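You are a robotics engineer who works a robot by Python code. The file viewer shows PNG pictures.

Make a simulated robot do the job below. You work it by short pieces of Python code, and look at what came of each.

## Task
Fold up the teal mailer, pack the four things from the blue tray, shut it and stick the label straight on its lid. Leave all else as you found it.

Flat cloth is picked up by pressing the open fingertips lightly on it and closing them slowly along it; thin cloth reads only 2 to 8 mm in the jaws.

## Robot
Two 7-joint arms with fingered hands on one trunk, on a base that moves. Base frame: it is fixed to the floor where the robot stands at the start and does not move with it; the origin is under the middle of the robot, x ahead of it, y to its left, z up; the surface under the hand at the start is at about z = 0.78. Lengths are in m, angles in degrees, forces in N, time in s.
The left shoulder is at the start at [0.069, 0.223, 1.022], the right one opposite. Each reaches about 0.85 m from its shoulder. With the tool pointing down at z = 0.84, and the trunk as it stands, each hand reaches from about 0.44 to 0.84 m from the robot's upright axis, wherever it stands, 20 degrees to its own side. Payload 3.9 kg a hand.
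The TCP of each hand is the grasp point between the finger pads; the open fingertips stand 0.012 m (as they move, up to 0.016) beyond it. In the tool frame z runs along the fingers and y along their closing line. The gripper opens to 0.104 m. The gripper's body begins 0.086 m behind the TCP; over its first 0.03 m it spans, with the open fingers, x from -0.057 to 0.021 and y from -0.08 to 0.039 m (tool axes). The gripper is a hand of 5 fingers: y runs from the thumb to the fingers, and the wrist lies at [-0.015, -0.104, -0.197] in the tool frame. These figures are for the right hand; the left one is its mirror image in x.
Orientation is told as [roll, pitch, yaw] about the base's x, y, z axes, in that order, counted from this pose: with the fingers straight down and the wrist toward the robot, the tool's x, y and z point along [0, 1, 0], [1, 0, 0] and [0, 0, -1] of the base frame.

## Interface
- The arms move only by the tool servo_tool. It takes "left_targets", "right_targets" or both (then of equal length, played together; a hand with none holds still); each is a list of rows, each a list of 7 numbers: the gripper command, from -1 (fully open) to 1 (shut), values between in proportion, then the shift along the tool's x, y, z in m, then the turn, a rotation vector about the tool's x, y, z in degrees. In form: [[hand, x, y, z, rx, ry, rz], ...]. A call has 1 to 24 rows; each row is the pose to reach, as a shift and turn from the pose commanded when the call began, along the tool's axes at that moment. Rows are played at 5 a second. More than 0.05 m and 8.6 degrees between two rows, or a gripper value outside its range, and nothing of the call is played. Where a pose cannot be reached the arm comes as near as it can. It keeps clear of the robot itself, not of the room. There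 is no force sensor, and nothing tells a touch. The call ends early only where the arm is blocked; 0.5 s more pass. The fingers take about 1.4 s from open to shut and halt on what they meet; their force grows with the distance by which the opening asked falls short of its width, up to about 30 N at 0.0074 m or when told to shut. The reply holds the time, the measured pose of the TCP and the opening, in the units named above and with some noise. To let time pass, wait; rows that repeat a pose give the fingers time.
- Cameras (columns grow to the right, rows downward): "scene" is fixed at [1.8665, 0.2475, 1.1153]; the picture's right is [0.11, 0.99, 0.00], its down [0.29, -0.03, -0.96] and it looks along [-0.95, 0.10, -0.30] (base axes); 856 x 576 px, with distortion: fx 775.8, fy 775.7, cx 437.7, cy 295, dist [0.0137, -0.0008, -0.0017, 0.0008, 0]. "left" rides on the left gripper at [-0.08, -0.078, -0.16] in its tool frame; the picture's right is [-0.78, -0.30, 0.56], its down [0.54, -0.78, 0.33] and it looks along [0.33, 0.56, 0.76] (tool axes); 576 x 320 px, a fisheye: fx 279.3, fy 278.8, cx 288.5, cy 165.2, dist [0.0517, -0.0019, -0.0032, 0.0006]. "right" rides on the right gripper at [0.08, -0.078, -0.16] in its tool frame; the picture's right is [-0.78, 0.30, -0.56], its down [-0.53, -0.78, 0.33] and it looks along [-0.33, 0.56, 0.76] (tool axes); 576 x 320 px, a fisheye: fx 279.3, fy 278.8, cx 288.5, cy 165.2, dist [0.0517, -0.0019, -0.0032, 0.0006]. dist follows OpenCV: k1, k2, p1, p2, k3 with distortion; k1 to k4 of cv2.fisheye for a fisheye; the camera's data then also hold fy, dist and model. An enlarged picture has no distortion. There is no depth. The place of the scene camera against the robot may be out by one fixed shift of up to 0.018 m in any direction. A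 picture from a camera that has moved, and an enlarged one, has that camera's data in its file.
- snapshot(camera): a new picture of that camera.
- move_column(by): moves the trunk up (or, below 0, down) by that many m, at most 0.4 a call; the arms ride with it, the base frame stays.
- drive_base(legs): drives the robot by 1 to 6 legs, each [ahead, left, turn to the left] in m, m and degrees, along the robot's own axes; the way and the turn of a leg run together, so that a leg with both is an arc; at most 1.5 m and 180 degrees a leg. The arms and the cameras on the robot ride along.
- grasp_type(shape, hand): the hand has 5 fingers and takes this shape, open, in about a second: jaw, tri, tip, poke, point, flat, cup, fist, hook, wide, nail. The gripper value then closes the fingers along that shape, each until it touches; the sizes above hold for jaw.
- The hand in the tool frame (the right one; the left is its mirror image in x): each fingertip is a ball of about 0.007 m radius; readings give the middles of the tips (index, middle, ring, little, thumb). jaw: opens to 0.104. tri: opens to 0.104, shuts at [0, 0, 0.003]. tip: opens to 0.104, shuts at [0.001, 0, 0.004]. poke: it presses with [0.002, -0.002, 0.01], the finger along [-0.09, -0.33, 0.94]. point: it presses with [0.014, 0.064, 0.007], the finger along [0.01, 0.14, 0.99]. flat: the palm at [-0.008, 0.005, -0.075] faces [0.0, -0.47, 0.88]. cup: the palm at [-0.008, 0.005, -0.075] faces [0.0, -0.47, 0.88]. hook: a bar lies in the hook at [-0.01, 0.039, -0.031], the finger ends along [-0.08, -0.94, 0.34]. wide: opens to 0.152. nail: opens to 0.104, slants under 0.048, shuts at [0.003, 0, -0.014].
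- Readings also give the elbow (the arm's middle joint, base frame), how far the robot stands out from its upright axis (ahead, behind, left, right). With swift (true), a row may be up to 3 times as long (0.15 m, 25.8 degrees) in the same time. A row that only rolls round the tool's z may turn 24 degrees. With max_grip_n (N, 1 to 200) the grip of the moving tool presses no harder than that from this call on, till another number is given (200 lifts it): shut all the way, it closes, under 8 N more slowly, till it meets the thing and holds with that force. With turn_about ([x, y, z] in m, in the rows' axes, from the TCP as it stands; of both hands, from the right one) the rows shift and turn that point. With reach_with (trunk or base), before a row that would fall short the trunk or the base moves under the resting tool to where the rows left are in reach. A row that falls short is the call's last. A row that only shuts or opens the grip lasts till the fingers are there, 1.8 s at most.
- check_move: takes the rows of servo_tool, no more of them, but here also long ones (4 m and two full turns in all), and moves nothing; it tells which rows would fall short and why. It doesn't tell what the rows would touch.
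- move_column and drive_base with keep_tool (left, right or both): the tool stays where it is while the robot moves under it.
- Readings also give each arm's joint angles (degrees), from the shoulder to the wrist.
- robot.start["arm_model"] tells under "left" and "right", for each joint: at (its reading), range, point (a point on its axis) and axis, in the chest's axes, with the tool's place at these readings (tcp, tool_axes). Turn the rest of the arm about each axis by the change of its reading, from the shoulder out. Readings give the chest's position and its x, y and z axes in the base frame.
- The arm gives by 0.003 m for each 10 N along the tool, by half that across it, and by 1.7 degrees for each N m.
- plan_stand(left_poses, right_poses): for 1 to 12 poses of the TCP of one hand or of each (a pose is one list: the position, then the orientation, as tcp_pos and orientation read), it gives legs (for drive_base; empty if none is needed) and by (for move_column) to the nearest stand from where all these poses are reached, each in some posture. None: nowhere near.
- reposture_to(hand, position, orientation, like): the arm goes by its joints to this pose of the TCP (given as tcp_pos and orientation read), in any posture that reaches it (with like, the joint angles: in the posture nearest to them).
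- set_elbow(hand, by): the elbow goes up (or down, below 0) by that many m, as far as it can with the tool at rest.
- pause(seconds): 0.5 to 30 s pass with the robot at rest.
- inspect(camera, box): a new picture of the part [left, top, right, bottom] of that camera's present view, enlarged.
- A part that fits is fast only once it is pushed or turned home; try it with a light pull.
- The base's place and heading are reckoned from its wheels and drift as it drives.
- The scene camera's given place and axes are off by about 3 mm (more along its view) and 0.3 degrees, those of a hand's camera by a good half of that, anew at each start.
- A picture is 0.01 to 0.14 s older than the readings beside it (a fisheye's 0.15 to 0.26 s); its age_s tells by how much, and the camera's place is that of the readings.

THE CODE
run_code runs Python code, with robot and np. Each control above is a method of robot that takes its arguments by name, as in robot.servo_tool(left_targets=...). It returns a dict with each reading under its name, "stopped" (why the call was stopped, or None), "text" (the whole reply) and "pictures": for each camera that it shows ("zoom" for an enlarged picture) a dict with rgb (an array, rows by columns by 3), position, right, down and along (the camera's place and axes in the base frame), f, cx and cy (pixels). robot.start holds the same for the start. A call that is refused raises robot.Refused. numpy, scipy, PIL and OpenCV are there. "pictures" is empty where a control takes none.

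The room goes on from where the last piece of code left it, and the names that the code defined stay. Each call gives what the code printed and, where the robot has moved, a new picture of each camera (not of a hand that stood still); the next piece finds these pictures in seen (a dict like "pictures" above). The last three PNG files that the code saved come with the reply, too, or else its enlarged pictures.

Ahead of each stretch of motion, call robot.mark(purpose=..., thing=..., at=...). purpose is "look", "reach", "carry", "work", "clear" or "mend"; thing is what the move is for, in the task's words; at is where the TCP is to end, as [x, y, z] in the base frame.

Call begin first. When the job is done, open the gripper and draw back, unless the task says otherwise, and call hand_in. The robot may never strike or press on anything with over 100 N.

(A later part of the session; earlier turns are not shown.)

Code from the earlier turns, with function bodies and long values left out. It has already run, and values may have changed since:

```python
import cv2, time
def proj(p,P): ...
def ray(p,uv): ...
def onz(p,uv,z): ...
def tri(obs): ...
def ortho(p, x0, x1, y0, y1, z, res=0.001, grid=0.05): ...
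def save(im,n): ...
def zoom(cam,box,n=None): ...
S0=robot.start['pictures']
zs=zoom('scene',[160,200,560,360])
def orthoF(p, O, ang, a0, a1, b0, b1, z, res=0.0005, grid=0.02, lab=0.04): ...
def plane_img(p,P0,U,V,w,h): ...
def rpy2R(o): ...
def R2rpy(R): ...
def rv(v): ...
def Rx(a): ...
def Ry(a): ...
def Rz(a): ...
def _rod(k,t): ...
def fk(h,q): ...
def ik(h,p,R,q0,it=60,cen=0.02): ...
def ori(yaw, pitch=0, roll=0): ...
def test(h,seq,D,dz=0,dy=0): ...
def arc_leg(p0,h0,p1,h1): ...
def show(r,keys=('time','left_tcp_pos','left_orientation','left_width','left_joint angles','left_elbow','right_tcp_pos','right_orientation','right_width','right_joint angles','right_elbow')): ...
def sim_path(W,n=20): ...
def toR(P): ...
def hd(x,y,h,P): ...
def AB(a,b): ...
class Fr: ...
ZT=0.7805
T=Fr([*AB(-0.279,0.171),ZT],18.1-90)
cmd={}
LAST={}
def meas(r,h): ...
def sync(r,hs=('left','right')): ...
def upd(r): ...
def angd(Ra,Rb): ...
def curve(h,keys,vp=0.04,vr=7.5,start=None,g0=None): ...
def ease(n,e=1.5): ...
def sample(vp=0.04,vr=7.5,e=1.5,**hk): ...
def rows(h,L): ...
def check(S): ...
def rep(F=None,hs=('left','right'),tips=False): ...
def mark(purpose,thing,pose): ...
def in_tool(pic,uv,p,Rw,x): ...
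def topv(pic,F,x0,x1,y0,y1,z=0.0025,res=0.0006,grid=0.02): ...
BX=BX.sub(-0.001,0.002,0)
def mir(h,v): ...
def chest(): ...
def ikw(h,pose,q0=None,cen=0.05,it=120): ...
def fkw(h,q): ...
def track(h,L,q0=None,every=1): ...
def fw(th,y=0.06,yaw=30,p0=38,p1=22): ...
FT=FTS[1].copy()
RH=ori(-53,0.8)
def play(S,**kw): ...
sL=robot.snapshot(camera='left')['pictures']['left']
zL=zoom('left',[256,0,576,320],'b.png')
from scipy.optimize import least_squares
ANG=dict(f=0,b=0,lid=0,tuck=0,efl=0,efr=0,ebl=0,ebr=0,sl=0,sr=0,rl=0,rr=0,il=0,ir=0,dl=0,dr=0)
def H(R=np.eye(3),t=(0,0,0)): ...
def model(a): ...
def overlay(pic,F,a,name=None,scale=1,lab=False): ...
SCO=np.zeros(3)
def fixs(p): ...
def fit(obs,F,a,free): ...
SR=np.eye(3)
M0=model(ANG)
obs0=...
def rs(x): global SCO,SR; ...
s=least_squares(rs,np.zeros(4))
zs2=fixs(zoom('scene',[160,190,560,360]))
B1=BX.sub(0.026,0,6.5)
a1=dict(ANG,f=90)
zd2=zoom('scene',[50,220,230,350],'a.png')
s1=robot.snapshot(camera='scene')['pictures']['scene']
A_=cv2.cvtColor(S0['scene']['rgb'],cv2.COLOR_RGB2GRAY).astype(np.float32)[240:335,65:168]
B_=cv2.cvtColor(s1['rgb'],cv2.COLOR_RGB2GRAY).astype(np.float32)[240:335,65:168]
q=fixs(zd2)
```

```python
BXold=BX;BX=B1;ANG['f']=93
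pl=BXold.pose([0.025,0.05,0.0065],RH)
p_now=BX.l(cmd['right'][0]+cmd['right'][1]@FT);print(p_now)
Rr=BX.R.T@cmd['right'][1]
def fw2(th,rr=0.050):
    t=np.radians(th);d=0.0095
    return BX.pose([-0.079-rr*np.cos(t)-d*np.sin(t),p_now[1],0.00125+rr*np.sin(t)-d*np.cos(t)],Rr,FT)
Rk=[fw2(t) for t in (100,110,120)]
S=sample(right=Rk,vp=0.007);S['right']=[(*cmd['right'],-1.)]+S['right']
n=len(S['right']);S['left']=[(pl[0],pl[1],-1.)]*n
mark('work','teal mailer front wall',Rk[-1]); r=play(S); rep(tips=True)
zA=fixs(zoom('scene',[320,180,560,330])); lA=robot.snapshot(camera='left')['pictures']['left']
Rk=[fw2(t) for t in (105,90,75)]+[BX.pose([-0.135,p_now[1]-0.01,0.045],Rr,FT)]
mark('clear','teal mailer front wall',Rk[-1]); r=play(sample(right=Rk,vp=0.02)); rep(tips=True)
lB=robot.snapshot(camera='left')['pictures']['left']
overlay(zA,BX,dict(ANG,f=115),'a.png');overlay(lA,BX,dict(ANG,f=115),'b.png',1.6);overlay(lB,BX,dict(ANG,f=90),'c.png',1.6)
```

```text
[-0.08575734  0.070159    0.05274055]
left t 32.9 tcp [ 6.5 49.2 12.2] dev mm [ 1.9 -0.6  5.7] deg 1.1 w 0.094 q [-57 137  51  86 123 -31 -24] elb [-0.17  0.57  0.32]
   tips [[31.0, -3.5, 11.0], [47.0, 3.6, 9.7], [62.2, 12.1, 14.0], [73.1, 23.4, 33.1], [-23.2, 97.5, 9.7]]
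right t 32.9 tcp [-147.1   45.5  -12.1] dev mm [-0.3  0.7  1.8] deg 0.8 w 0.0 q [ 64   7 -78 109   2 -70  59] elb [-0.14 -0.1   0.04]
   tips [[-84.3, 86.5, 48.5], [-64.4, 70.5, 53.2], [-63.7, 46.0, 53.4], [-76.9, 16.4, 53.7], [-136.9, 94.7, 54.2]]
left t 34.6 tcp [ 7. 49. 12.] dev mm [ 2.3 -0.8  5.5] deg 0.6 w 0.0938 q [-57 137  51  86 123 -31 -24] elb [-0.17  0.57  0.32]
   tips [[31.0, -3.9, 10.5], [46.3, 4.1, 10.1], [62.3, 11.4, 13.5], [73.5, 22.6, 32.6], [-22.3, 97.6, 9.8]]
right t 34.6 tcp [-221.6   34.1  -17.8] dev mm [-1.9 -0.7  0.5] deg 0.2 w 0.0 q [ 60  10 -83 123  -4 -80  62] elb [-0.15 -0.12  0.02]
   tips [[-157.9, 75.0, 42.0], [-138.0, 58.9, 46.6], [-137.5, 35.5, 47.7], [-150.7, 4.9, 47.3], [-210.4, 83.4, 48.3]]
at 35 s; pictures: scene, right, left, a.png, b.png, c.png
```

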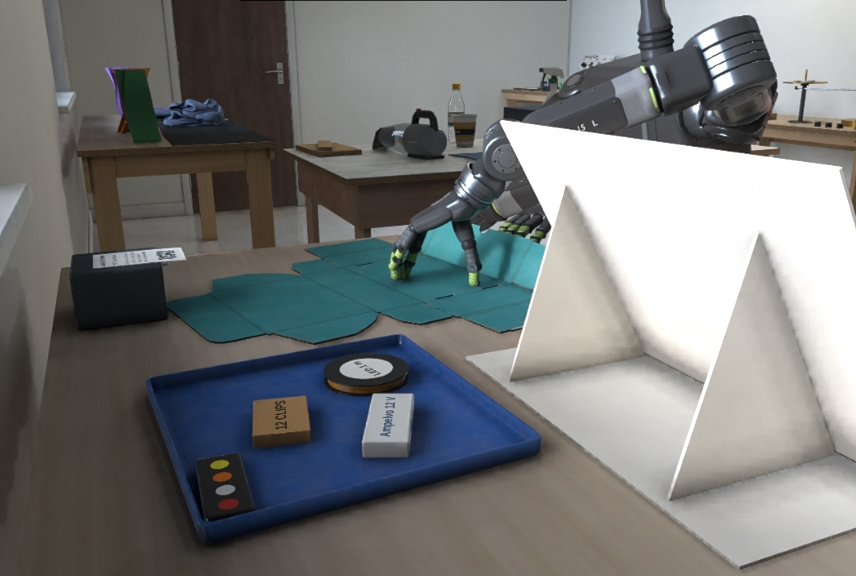

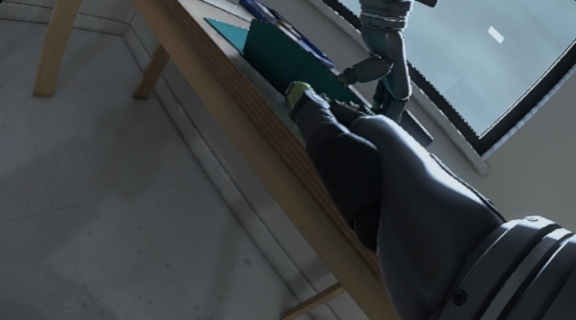

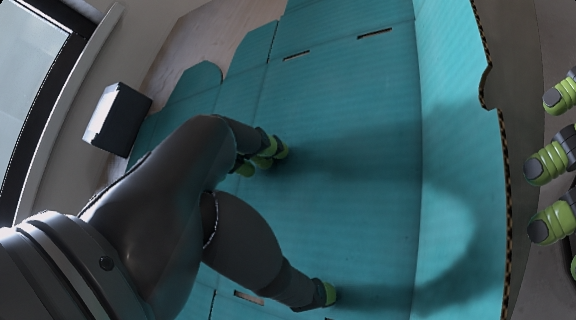

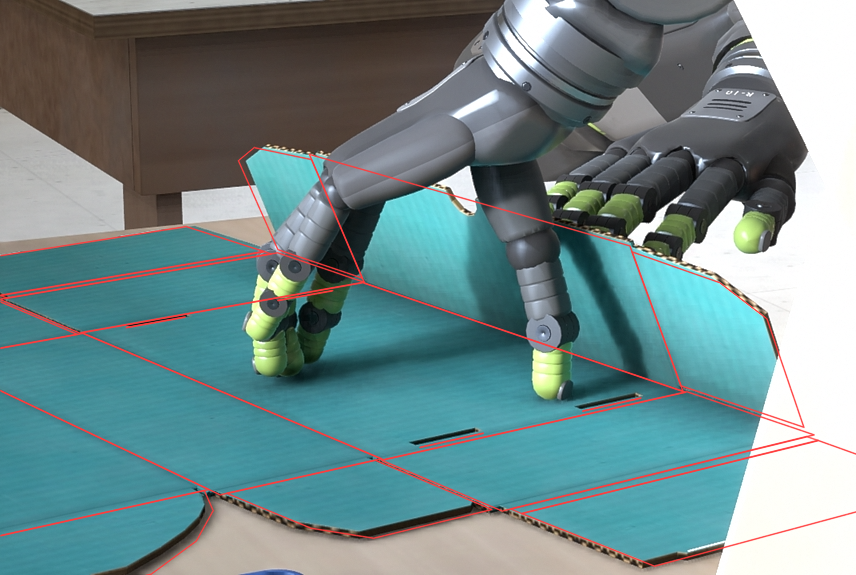

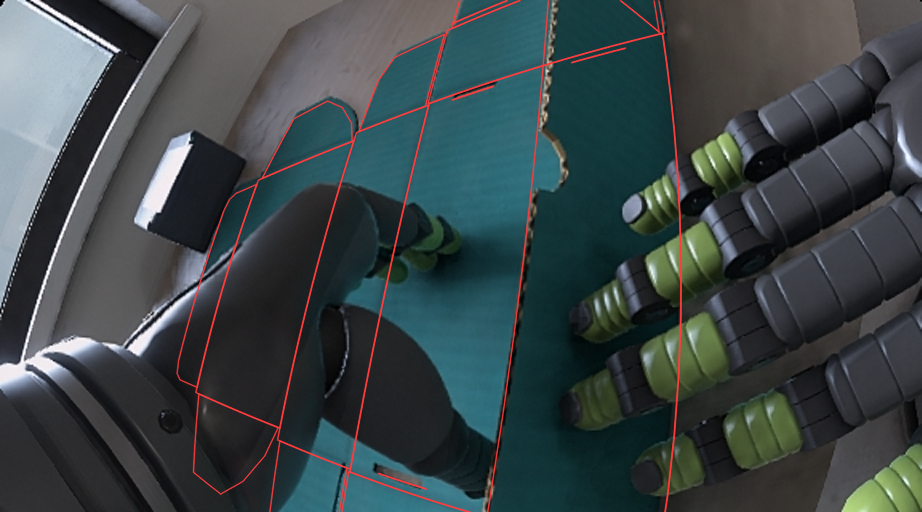

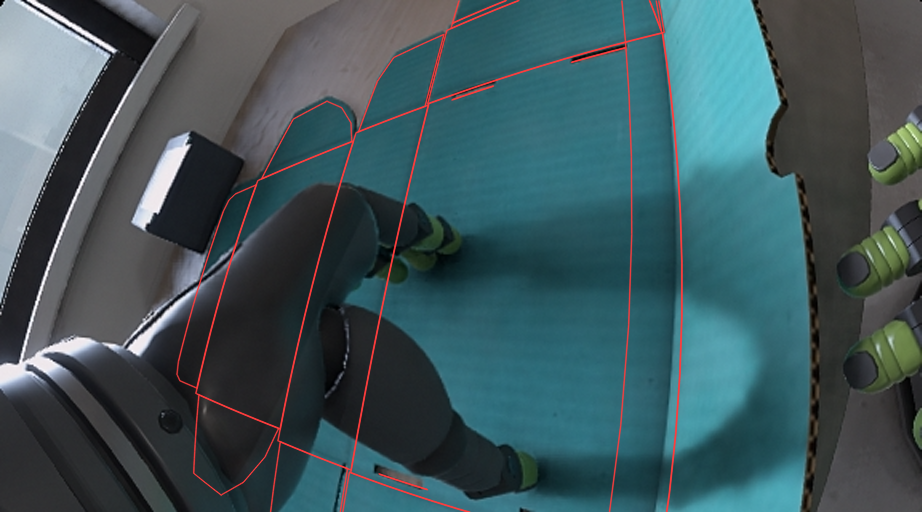

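```python
obs=[(lB,(760/1.6,20/1.6),'f',(1,2)),(lB,(806/1.6,260/1.6),'f',(1,2)),(lB,(812/1.6,420/1.6),'f',(1,2)),
(lB,(662/1.6,33/1.6),'base',0),(lB,(676/1.6,280/1.6),'base',(0,3)),(lB,(572/1.6,59/1.6),'slotrf',1),(lB,(625/1.6,44/1.6),'slotrf',0),(lB,(453/1.6,95/1.6),'slotrb',1),(lB,(495/1.6,83/1.6),'slotrb',0),(lB,(375/1.6,469/1.6),'slotlb',1),(lB,(421/1.6,483/1.6),'slotlb',0)]
G,a=fit(obs,BX,dict(ANG,f=60),['x','y','yaw','f'])
lC=robot.snapshot(camera='left')['pictures']['left']
overlay(lC,G,a,'a.png',1.6)
overlay(fixs(zoom('scene',[160,190,560,360])),G,a,'b.png')
```

```text
fit {'x': 1.3, 'y': -1.6, 'yaw': -1.0, 'f': -4.0} -> {'f': 56.0} T [0.1518 0.3017] 12.4 res [-0.4  0.5 -0.   0.4 -0.6 -0.4 -0.1  0.5  0.5  1.  -0.2  0.5 -0.6 -0.2
 -0.2 -1.1  0.4 -0. ]
at 37 s; pictures: a.png, b.png
```

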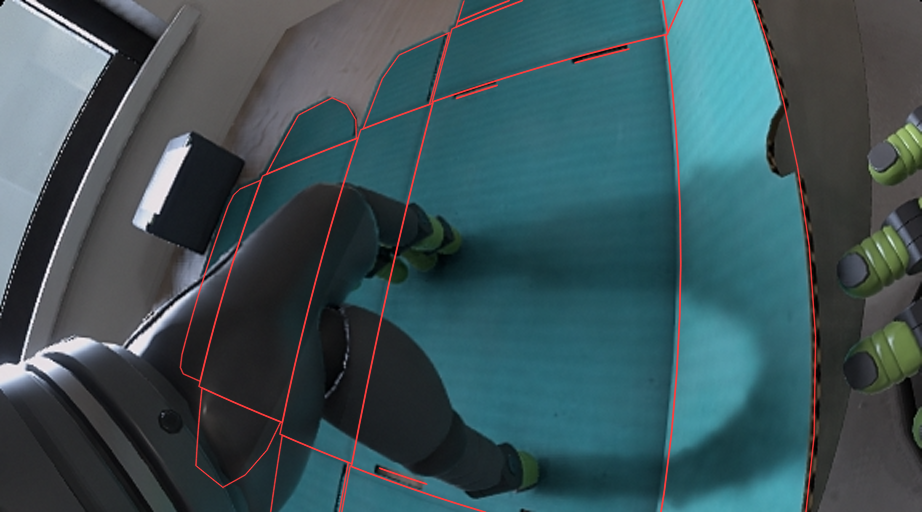

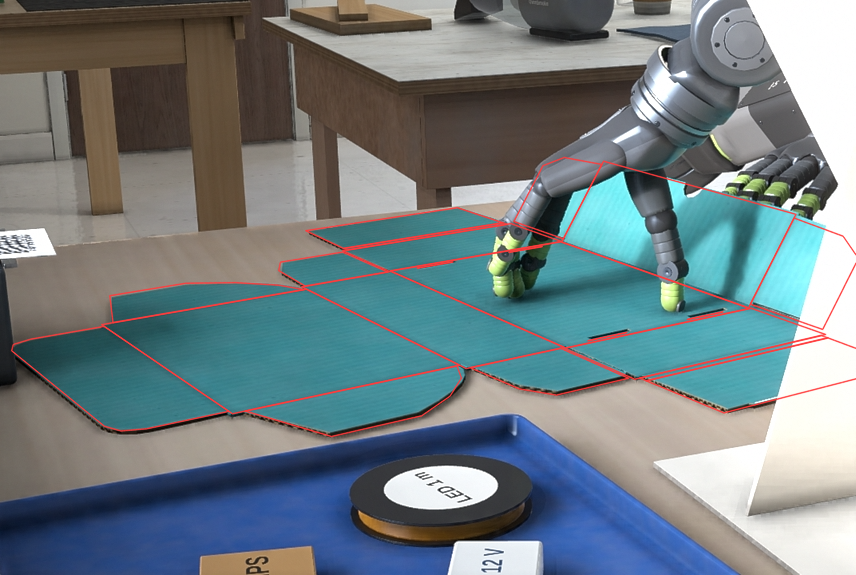

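```python
BX,ANG=G,a
hov=BX.pose([0.025,0.0,0.09],ori(-90,0.8))
qh,e,a_,W=ikw('left',hov,[55,40,-38,95,95,-75,-45]);print(qh.round(0),e,T.l(W[3]).round(2))
def simj(h,qa,qb,n=9):
    for u in np.linspace(0,1,n):
        P,Q,W=fkw(h,np.array(qa)+(np.array(qb)-qa)*u);print('  tcp',T.l(P).round(2),'wr',T.l(W[5]).round(2),'elb',T.l(W[3]).round(2),'cam',T.l(P+Q@mir(h,[0.08,-0.078,-0.16])).round(2))
for tp in ([0.15,0.36,0.11],[0.0,0.42,0.14]):
    ret=T.pose(tp,ori(-50,0))
    qa=track('left',[ret]);simj('left',qa,qh)
```

```text
[ 88.  25. -47.  55.  88. -90. -53.] 3.0204280826089607e-06 [-0.11  0.49  0.18]
  0 [-51. 137.  58.  79. 129. -48. -30.] err 0.000 0.0 elb [-0.18  0.57  0.34] wr [0.09 0.45 0.31]
  tcp [0.15 0.36 0.11] wr [0.09 0.45 0.31] elb [-0.18  0.57  0.34] cam [0.04 0.37 0.27]
  tcp [0.13 0.55 0.17] wr [0.04 0.6  0.37] elb [-0.26  0.63  0.36] cam [0.01 0.51 0.32]
  tcp [0.07 0.7  0.18] wr [-0.05  0.72  0.38] elb [-0.34  0.66  0.34] cam [-0.05  0.63  0.32]
  tcp [0.   0.77 0.13] wr [-0.11  0.8   0.32] elb [-0.39  0.68  0.27] cam [-0.11  0.7   0.28]
  tcp [-0.01  0.76  0.05] wr [-0.12  0.82  0.23] elb [-0.38  0.68  0.19] cam [-0.12  0.72  0.21]
  tcp [ 0.03  0.68 -0.02] wr [-0.07  0.79  0.15] elb [-0.34  0.66  0.13] cam [-0.08  0.68  0.15]
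  tcp [ 0.09  0.56 -0.03] wr [0.03 0.7  0.13] elb [-0.26  0.62  0.1 ] cam [-0.01  0.6   0.13]
  tcp [0.15 0.43 0.01] wr [0.12 0.57 0.18] elb [-0.17  0.56  0.12] cam [0.05 0.49 0.17]
  tcp [0.18 0.31 0.09] wr [0.17 0.42 0.29] elb [-0.11  0.49  0.18] cam [0.08 0.37 0.25]
  0 [-25. 111.  44. 111. 120. -54. -21.] err 0.000 0.0 elb [-0.32  0.66  0.34] wr [-0.06  0.51  0.34]
  tcp [-0.    0.42  0.14] wr [-0.06  0.51  0.34] elb [-0.32  0.66  0.34] cam [-0.11  0.43  0.3 ]
  tcp [0.01 0.52 0.15] wr [-0.08  0.6   0.34] elb [-0.37  0.68  0.3 ] cam [-0.11  0.51  0.3 ]
  tcp [0.01 0.59 0.13] wr [-0.1   0.68  0.31] elb [-0.39  0.68  0.24] cam [-0.12  0.58  0.28]
  tcp [0.01 0.62 0.09] wr [-0.09  0.72  0.26] elb [-0.39  0.68  0.18] cam [-0.11  0.62  0.24]
  tcp [0.04 0.6  0.04] wr [-0.06  0.72  0.21] elb [-0.35  0.66  0.13] cam [-0.09  0.62  0.19]
  tcp [0.08 0.54 0.02] wr [-0.    0.68  0.17] elb [-0.29  0.63  0.1 ] cam [-0.04  0.58  0.17]
  tcp [0.12 0.46 0.01] wr [0.07 0.61 0.18] elb [-0.22  0.59  0.1 ] cam [0.01 0.53 0.17]
  tcp [0.15 0.38 0.04] wr [0.13 0.52 0.22] elb [-0.16  0.54  0.13] cam [0.05 0.45 0.2 ]
  tcp [0.18 0.31 0.09] wr [0.17 0.42 0.29] elb [-0.11  0.49  0.18] cam [0.08 0.37 0.25]
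at 37 s; pictures: none, as the robot has not moved
```

```python
hov=BX.pose([0.0,0.02,0.14],ori(-85,0.8))
qh,e,a_,W=ikw('left',hov,[55,40,-38,95,95,-75,-45]);print(qh.round(0),e,T.l(W[3]).round(2))
Lk=[BX.pose([0.005,0.055,0.09],BX.R.T@cmd['left'][1]),T.pose([0.02,0.43,0.15],ori(-45,0)),T.pose([-0.10,0.50,0.17],ori(-50,0))]
S=sample(left=Lk,vp=0.045);qa=track('left',S['left'],every=3);simj('left',qa,qh);check(S)
```

```text
[ 90.  31. -45.  67.  90. -92. -41.] 3.875220761132381e-06 [-0.12  0.52  0.19]
  0 [-57. 137.  52.  85. 124. -34. -24.] err 0.000 0.0 elb [-0.17  0.58  0.32] wr [0.08 0.44 0.22]
  3 [-46. 132.  54.  88. 125. -45. -22.] err 0.000 0.0 elb [-0.21  0.59  0.35] wr [0.06 0.46 0.31]
  6 [-28. 111.  48. 108. 117. -56. -17.] err 0.000 0.0 elb [-0.32  0.66  0.33] wr [-0.05  0.52  0.35]
  9 [-12.  88.  50. 116. 114. -79. -21.] err 0.000 0.0 elb [-0.4   0.69  0.24] wr [-0.14  0.58  0.37]
  10 [-11.  85.  52. 117. 114. -84. -22.] err 0.000 0.0 elb [-0.4   0.68  0.22] wr [-0.16  0.59  0.37]
  tcp [-0.1   0.5   0.17] wr [-0.16  0.59  0.37] elb [-0.4   0.68  0.22] cam [-0.21  0.51  0.33]
  tcp [-0.08  0.53  0.15] wr [-0.15  0.64  0.34] elb [-0.41  0.68  0.18] cam [-0.2   0.55  0.31]
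  tcp [-0.06  0.54  0.13] wr [-0.13  0.67  0.31] elb [-0.39  0.67  0.15] cam [-0.18  0.57  0.28]
  tcp [-0.03  0.54  0.11] wr [-0.1   0.67  0.27] elb [-0.36  0.66  0.12] cam [-0.14  0.58  0.26]
  tcp [0.01 0.51 0.09] wr [-0.05  0.66  0.25] elb [-0.31  0.64  0.1 ] cam [-0.1   0.57  0.24]
  tcp [0.05 0.47 0.09] wr [0.01 0.62 0.24] elb [-0.26  0.61  0.1 ] cam [-0.05  0.53  0.23]
  tcp [0.09 0.41 0.09] wr [0.06 0.57 0.25] elb [-0.21  0.58  0.11] cam [-0.01  0.49  0.24]
  tcp [0.12 0.36 0.11] wr [0.1  0.5  0.29] elb [-0.16  0.55  0.15] cam [0.02 0.43 0.26]
  tcp [0.15 0.32 0.14] wr [0.13 0.43 0.34] elb [-0.12  0.52  0.19] cam [0.05 0.37 0.3 ]
check(11 rows): every row is in reach
at 39 s; pictures: scene
```

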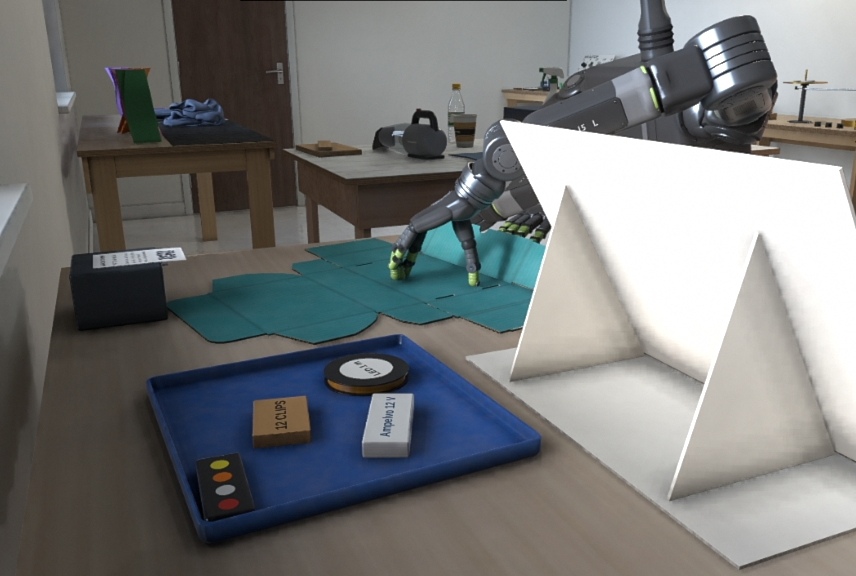

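```python
mark('mend','left arm posture',Lk[-1]); r=play(S); rep(hs=['left'])
mark('reach','teal mailer',hov)
r=upd(robot.reposture_to(hand='left',position=hov[0].tolist(),orientation=R2rpy(hov[1]).tolist(),like=qh.tolist()))
cmd['left']=hov;print(r['stopped']);rep(tips=True)
lC=robot.snapshot(camera='left')['pictures']['left']
overlay(lC,BX,ANG,'a.png',1.6)
```

```text
left t 41.9 tcp [-202.8  247.6  168. ] dev mm [ 0.6 -0.1 -2. ] deg 0.5 w 0.1037 q [ -9  84  50 118 114 -84 -21] elb [-0.4   0.69  0.22]
None
left t 46.6 tcp [ -0.7  19.3 140.1] dev mm [-0.7 -0.7  0.1] deg 0.3 w 0.1037 q [ 89  30 -43  68  88 -94 -40] elb [-0.12  0.52  0.19]
   tips [[-1.8, -38.8, 138.3], [15.6, -39.4, 136.8], [33.1, -38.4, 141.0], [48.1, -33.2, 160.0], [-6.8, 78.3, 137.1]]
right t 46.6 tcp [-223.2   31.8  -17.8] dev mm [-1.6 -0.7  0.5] deg 0.2 w 0.0 q [ 60  10 -83 123  -4 -80  62] elb [-0.15 -0.12  0.02]
   tips [[-160.4, 73.3, 41.4], [-140.0, 58.1, 46.5], [-138.2, 34.6, 46.0], [-151.8, 3.9, 47.2], [-212.8, 81.3, 48.2]]
at 47 s; pictures: scene, left, a.png
```

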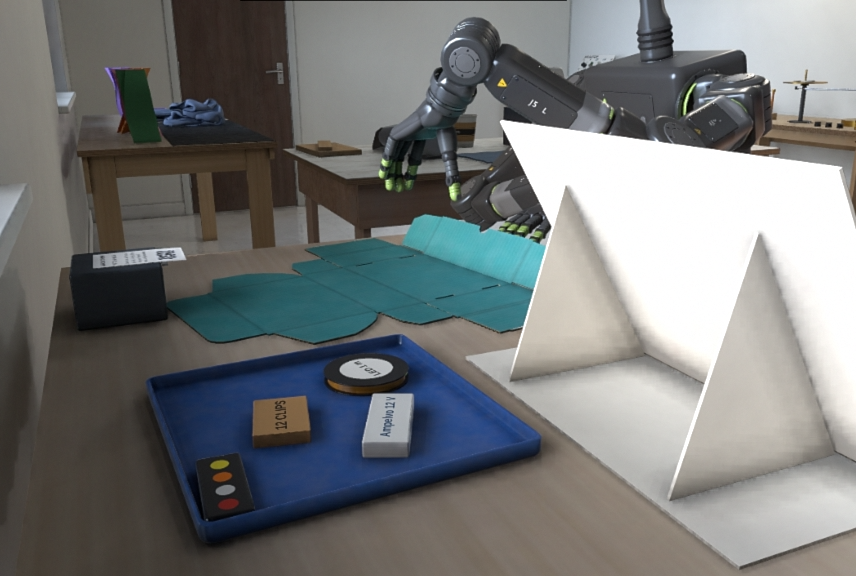

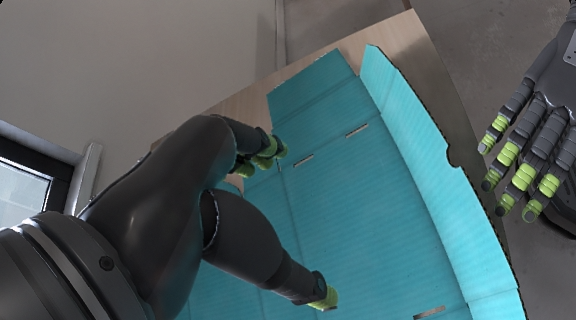

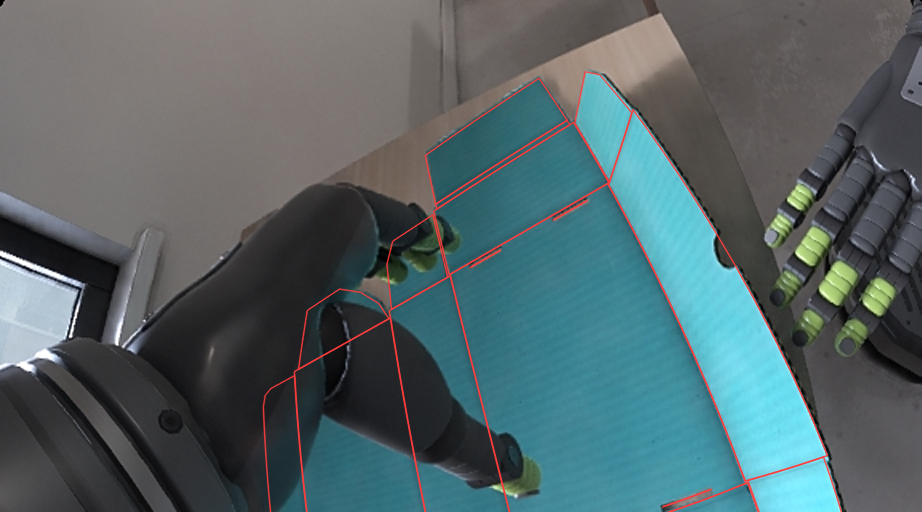

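```python
RH=ori(-90,0.8)
Lk=[BX.pose([0.028,0.02,0.03],RH),BX.pose([0.028,0.02,0.0085],RH)]
S=sample(left=Lk,vp=0.03,e=2.5);assert check(S)
mark('reach','teal mailer',Lk[-1]);play(S);rep(hs=['left'],tips=True)
B2=BX.sub(-0.018,-0.005,-4)
Lk=[B2.pose([0.028,0.02,0.0085],RH)]
Rk=[B2.pose([-0.128,0.025,0.035],ori(25,26),FT)]
S=sample(left=Lk,right=Rk,vp=0.008);assert check(S)
mark('carry','teal mailer',Lk[-1]);play(S);rep(tips=True)
lC=robot.snapshot(camera='left')['pictures']['left']
overlay(lC,B2,ANG,'a.png',1.6)
```

```text
check(7 rows): every row is in reach
left t 48.5 tcp [26.1 19.6 12.2] dev mm [-1.9 -0.4  3.7] deg 0.8 w 0.1033 q [ 79  27 -44  57  86 -86 -59] elb [-0.13  0.5   0.14]
   tips [[19.7, -38.1, 10.9], [37.0, -40.3, 9.5], [54.5, -40.9, 13.8], [69.8, -36.9, 32.9], [26.2, 79.3, 9.0]]
check(5 rows): every row is in reach
left t 50.0 tcp [11.4 13.  12.4] dev mm [ 0.  -0.   3.9] deg 0.9 w 0.1027 q [ 78  27 -43  60  87 -88 -60] elb [-0.13  0.5   0.13]
   tips [[1.3, -44.2, 11.2], [17.7, -48.9, 10.1], [35.8, -49.2, 14.2], [51.3, -46.2, 33.3], [16.1, 73.2, 9.6]]
right t 50.0 tcp [-227.6    7.2  -30. ] dev mm [ 1.8 -0.1 -1.4] deg 0.4 w 0.0 q [ 57  12 -84 125  -8 -83  63] elb [-0.16 -0.14  0.01]
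   tips [[-160.7, 44.9, 29.7], [-142.8, 28.0, 34.1], [-142.5, 4.5, 33.8], [-158.1, -25.3, 35.0], [-213.9, 56.1, 35.9]]
at 50 s; pictures: scene, right, left, a.png
```

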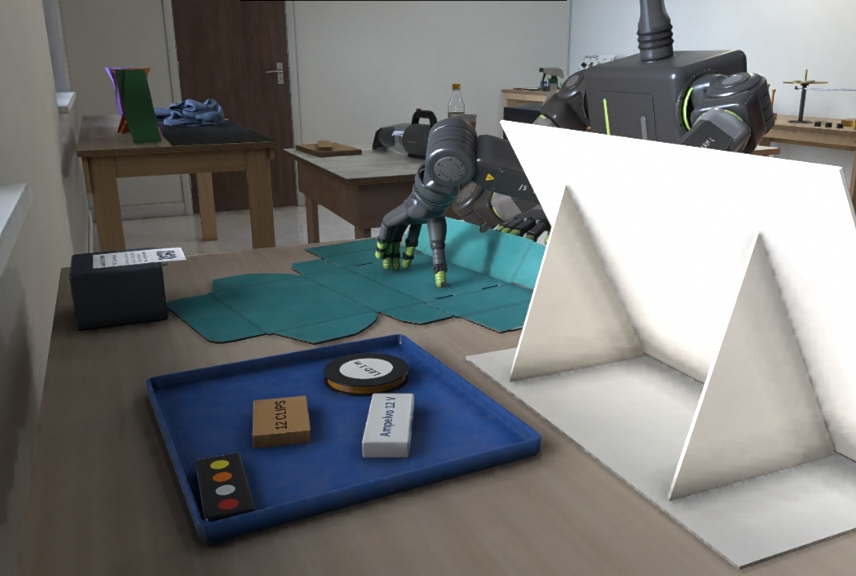

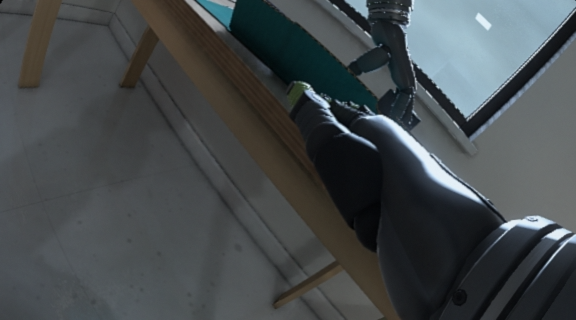

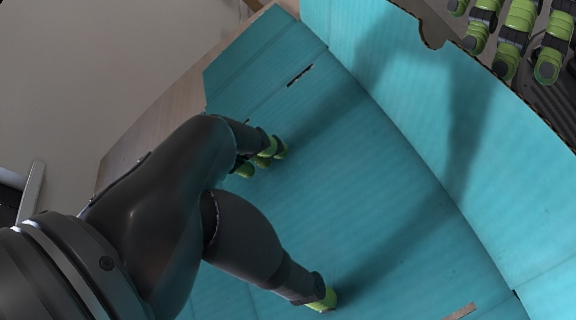

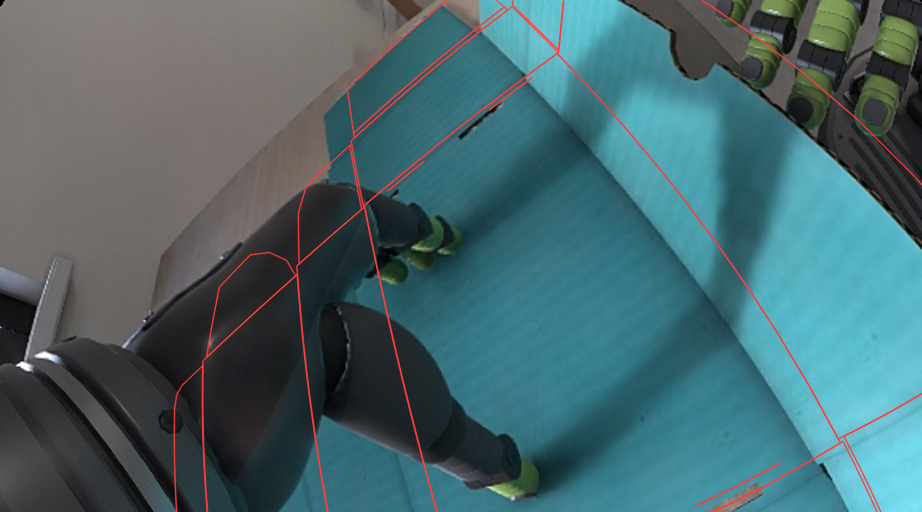

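```python
def fw3(th,y=0.025,yaw=25):
    t=np.radians(th);d=0.009;rr=0.054-0.004*np.radians(th-56)
    return BX.pose([-0.079-rr*np.cos(t)-d*np.sin(t),y,0.00125+rr*np.sin(t)-d*np.cos(t)],ori(yaw,np.interp(th,[56,155],[26,12])),FT)
Lk=[BX.pose([0.030,0.02,0.0075],RH)]
S=sample(left=Lk,right=[fw3(52)],vp=0.015)
for h in S: cmd_keep=None
sv={h:cmd[h] for h in cmd}
cmd['right']=S['right'][-1][:2]
S2=sample(right=[fw3(t) for t in np.linspace(60,158,11)],vp=0.011)
cmd.update(sv)
S={'right':S['right']+S2['right'],'left':S['left']+[S['left'][-1]]*len(S2['right'])}
assert check(S)
mark('work','teal mailer front wall',S['right'][-1][0]);play(S);rep(tips=True)
zA=fixs(zoom('scene',[320,180,560,330])); lA=robot.snapshot(camera='left')['pictures']['left']
overlay(zA,BX,dict(ANG,f=155),'a.png');overlay(lA,BX,dict(ANG,f=155),'b.png',1.6)
```

```text
check(12 rows): every row is in reach
left t 53.0 tcp [29.2 19.1 12.8] dev mm [-0.8 -0.9  5.3] deg 0.8 w 0.0938 q [ 79  26 -43  55  86 -86 -60] elb [-0.12  0.49  0.14]
   tips [[22.7, -38.7, 11.6], [41.4, -39.1, 10.3], [57.5, -41.5, 14.4], [72.9, -37.5, 33.5], [29.2, 75.8, 9.9]]
right t 53.0 tcp [-136.8   -7.7   -7.4] dev mm [-2.6  0.2  6. ] deg 2.0 w 0.0 q [ 71  12 -74 108  24 -73  51] elb [-0.11 -0.13  0.08]
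   tips [[-64.5, 39.7, 34.6], [-43.1, 27.7, 39.4], [-43.2, 2.2, 39.9], [-53.9, -28.8, 45.5], [-115.8, 47.9, 50.8]]
at 53 s; pictures: scene, right, left, a.png, b.png
```

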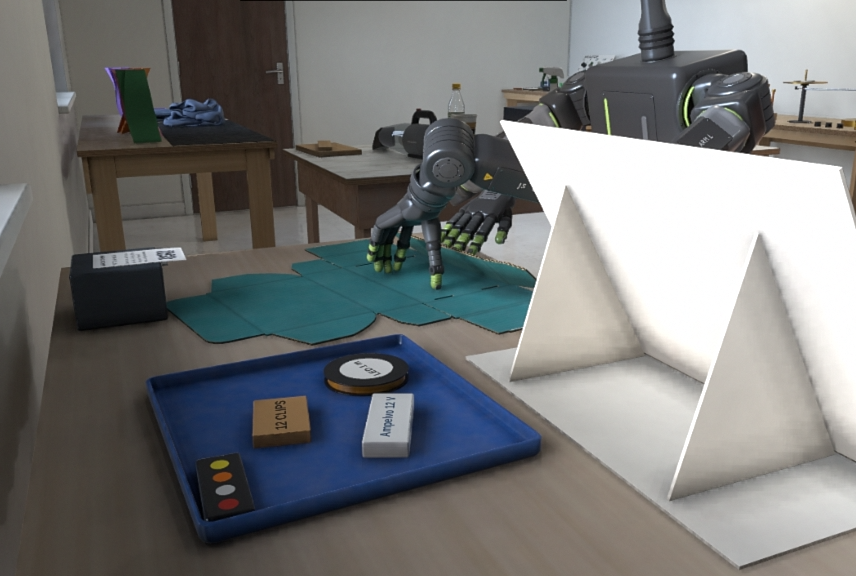

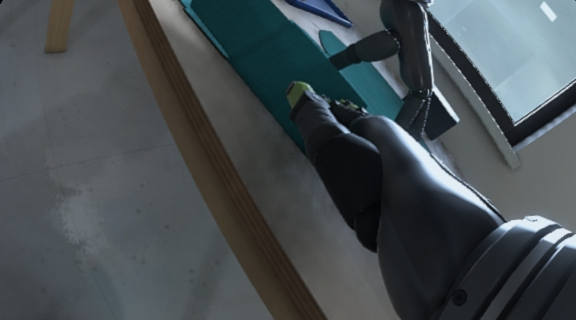

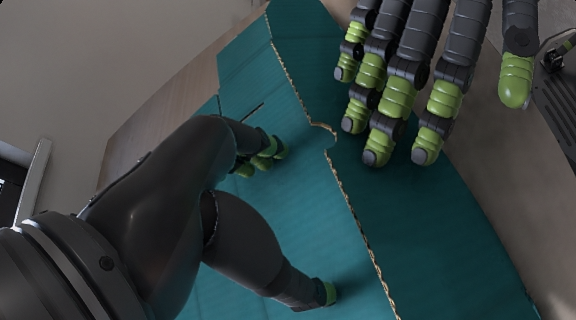

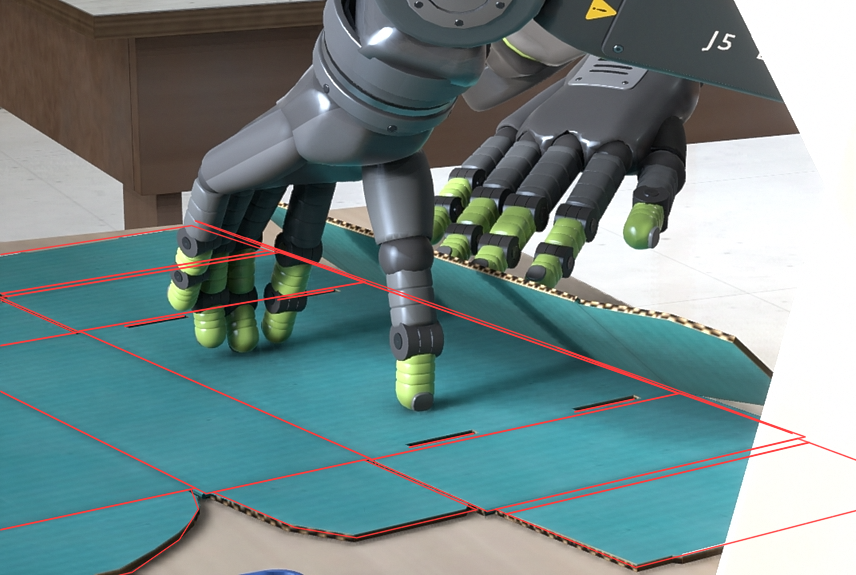

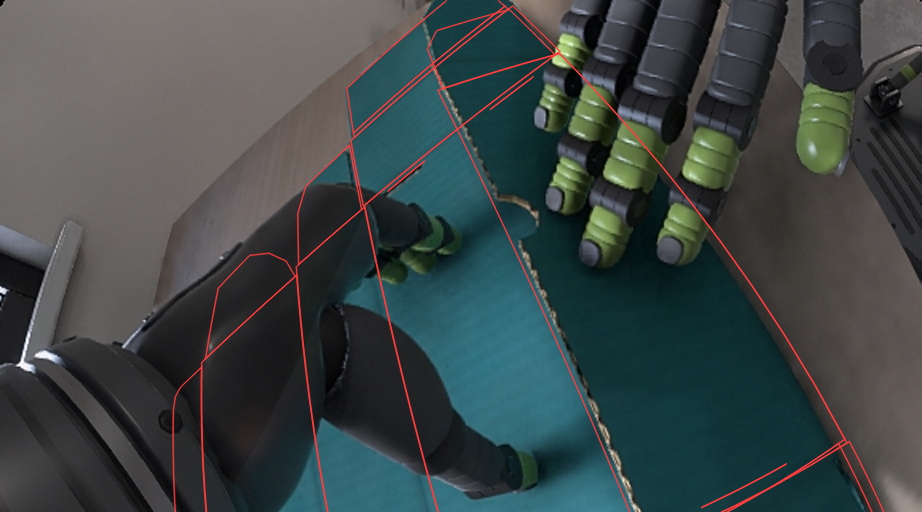

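```python
G,a=fit([(zA,(279,206),'efr',2),(zA,(735,341),'efl',3),(zA,(580,299),'f',(1,2)),(lA,(560/1.6,310/1.6),'f',(1,2)),(zA,(573,409),'slotlf',1),(zA,(636,398),'slotlf',0),(zA,(408,444),'slotlb',1),(zA,(473,432),'slotlb',0)],BX,dict(ANG,f=143),['x','yaw','f'])
tipc=BX.l(cmd['right'][0]+cmd['right'][1]@FT);print(tipc)
Rk=[BX.pose(tipc+[0.006,0,-0.008],ori(25,10),FT),BX.pose(tipc+[0.009,0,-0.017],ori(25,8),FT)]
mark('work','teal mailer front wall',Rk[-1]);play(sample(right=Rk,vp=0.007));rep(hs=['right'],tips=True)
zA=fixs(zoom('scene',[320,180,560,330]))
Rk=[fw3(t) for t in (145,125,105,85)]+[BX.pose([-0.125,0.015,0.055],ori(25,26),FT)]
mark('clear','teal mailer front wall',Rk[-1]);play(sample(right=Rk,vp=0.025));rep(hs=['right'],tips=True)
zB=fixs(zoom('scene',[320,180,560,330]));lB=robot.snapshot(camera='left')['pictures']['left']
overlay(zA,G,dict(ANG,f=160),'a.png');overlay(zB,G,dict(ANG,f=90),'b.png');overlay(lB,G,dict(ANG,f=90),'c.png',1.6)
```

```text
fit {'x': -14.0, 'yaw': -4.7, 'f': -5.0} -> {'f': 138.0} T [0.1381 0.2987] 7.7 res [ -7.2 -10.8 -25.7  -3.4   2.1  11.8   5.1   0.6   5.2   0.6   1.3  -1.
   2.4  -1. ]
[-0.03890595  0.025       0.02715586]
right t 54.4 tcp [-130.6   -6.2  -10.8] dev mm [-3.1  2.7 12.5] deg 4.3 w 0.0 q [ 72  10 -74 105  26 -73  49] elb [-0.11 -0.12  0.08]
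   tips [[-57.7, 42.6, 28.3], [-34.6, 29.3, 38.5], [-34.2, 6.4, 37.2], [-46.4, -25.6, 40.6], [-108.6, 50.9, 45.5]]
right t 56.1 tcp [-206.5  -12.4   -7.6] dev mm [2.2 0.1 1. ] deg 0.1 w 0.0 q [ 62  18 -80 126   1 -76  61] elb [-0.15 -0.17  0.04]
   tips [[-142.8, 29.7, 52.7], [-122.3, 14.7, 56.4], [-121.8, -9.6, 56.8], [-135.2, -39.7, 57.8], [-196.8, 37.3, 58.4]]
at 56 s; pictures: scene, right, a.png, b.png, c.png
```

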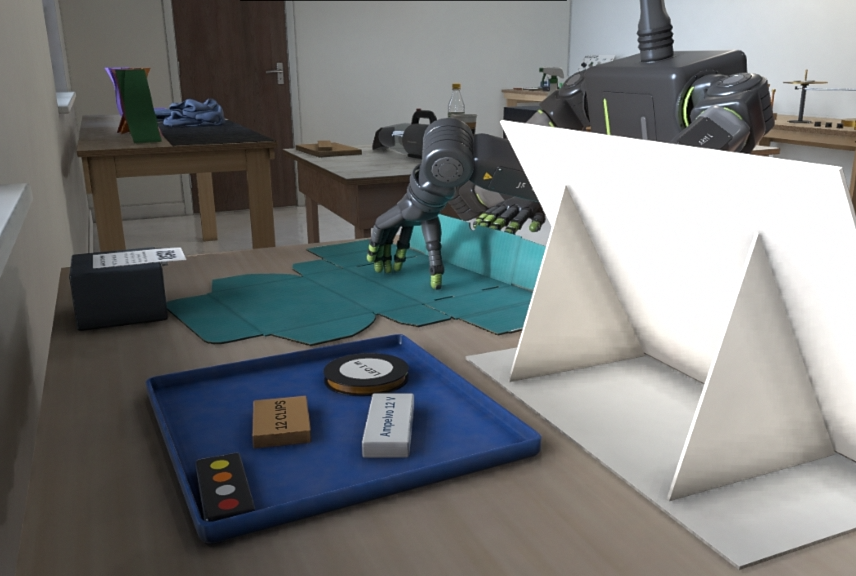

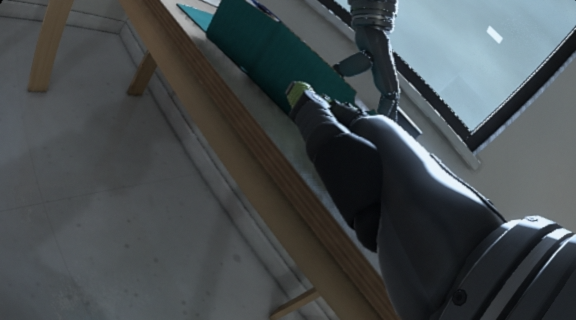

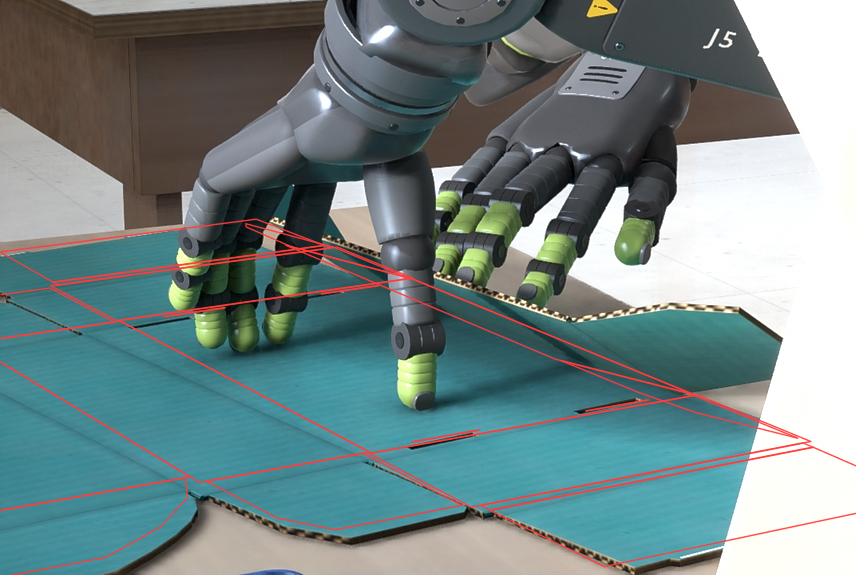

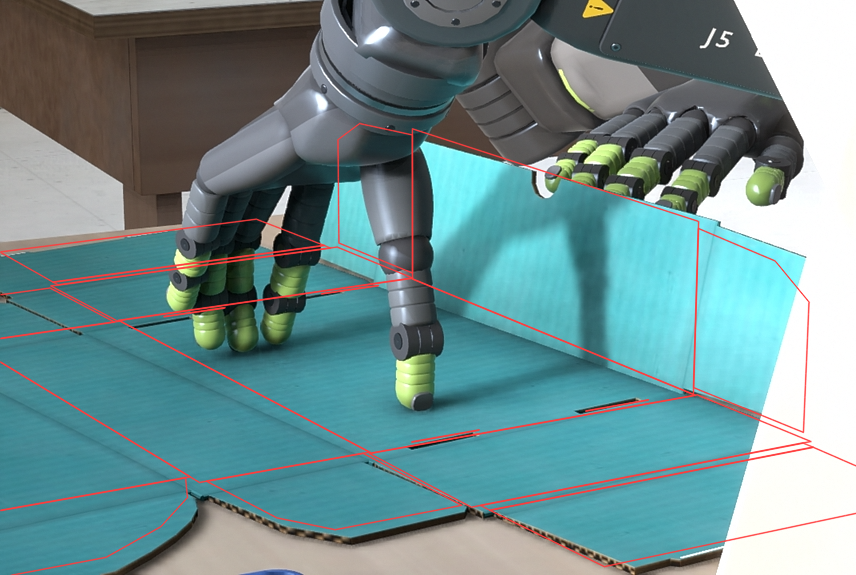

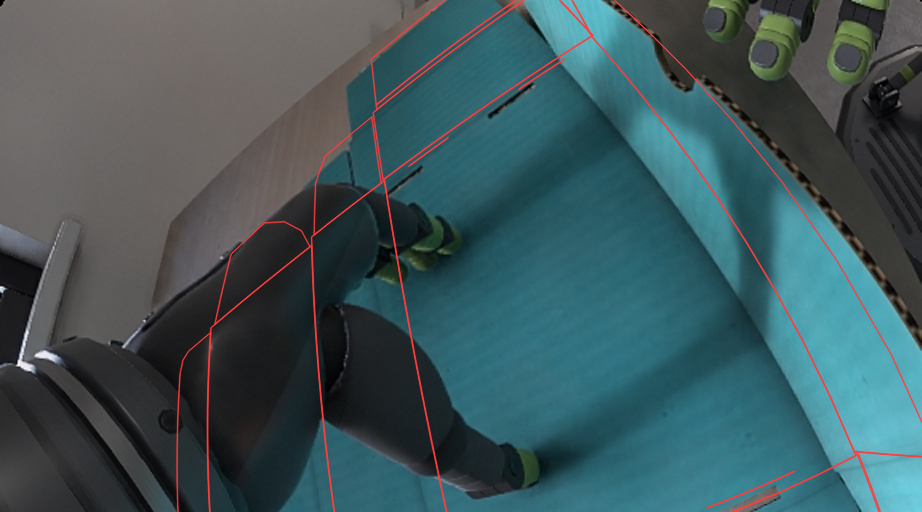

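```python
s=1/1.6
obsb=[(zB,(576,412),'slotlf',1),(zB,(637,400),'slotlf',0),(zB,(411,447),'slotlb',1),(zB,(476,435),'slotlb',0),(zB,(135,328),'slotrb',1),(zB,(640,570),'il',1),(zB,(346,541),'ebl',2),(zB,(200,497),'b',2),
(lB,(489*s,117*s),'slotrf',1),(lB,(534*s,86*s),'slotrf',0),(lB,(421*s,167*s),'slotrb',0),(lB,(700*s,253*s),'base',(0,3)),(lB,(812*s,420*s),'base',(0,3))]
G,a=fit(obsb+[(zB,(719,222),'f',1),(lB,(800*s,182*s),'f',(1,2)),(lB,(630*s,16*s),'f',(1,2)),(zB,(805,259),'efl',(3,4))],BX,dict(ANG,f=80),['x','y','yaw','f','efl'])
G2,a2=fit([(zA,(573,319),'f',1),(zA,(440,276),'f',(1,2)),(zA,(742,311),'efl',2),(zA,(690,306),'efl',3)],G,dict(ANG,f=150),['f','efl'])
overlay(zA,G,dict(a2,efr=a2['efl']),'a.png');overlay(zB,G,a,'b.png');overlay(lB,G,a,'c.png',1.6)
```

```text
fit {'x': 1.9, 'y': 6.4, 'yaw': -0.9, 'f': -3.1, 'efl': -15.7} -> {'f': 76.9, 'efl': -15.7} T [0.1523 0.3084] 11.5 res [ 0.6  2.   0.4  1.7 -0.7  1.9 -0.4  1.3 -2.3  0.1 -3.   1.6  2.   0.8
  1.2  0.3 -0.3 -0.3 -0.8 -1.1  0.3  0.4 -3.8  0.  -0.5  0.6  0.8 -0.4
 -0. ]
fit {'f': -6.5, 'efl': -22.9} -> {'f': 143.5, 'efl': -22.9} T [0.1523 0.3084] 11.5 res [-1.4 -1.2  1.9 -0.1 -0.3 -4.6 -0.6]
at 56 s; pictures: a.png, b.png, c.png
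```

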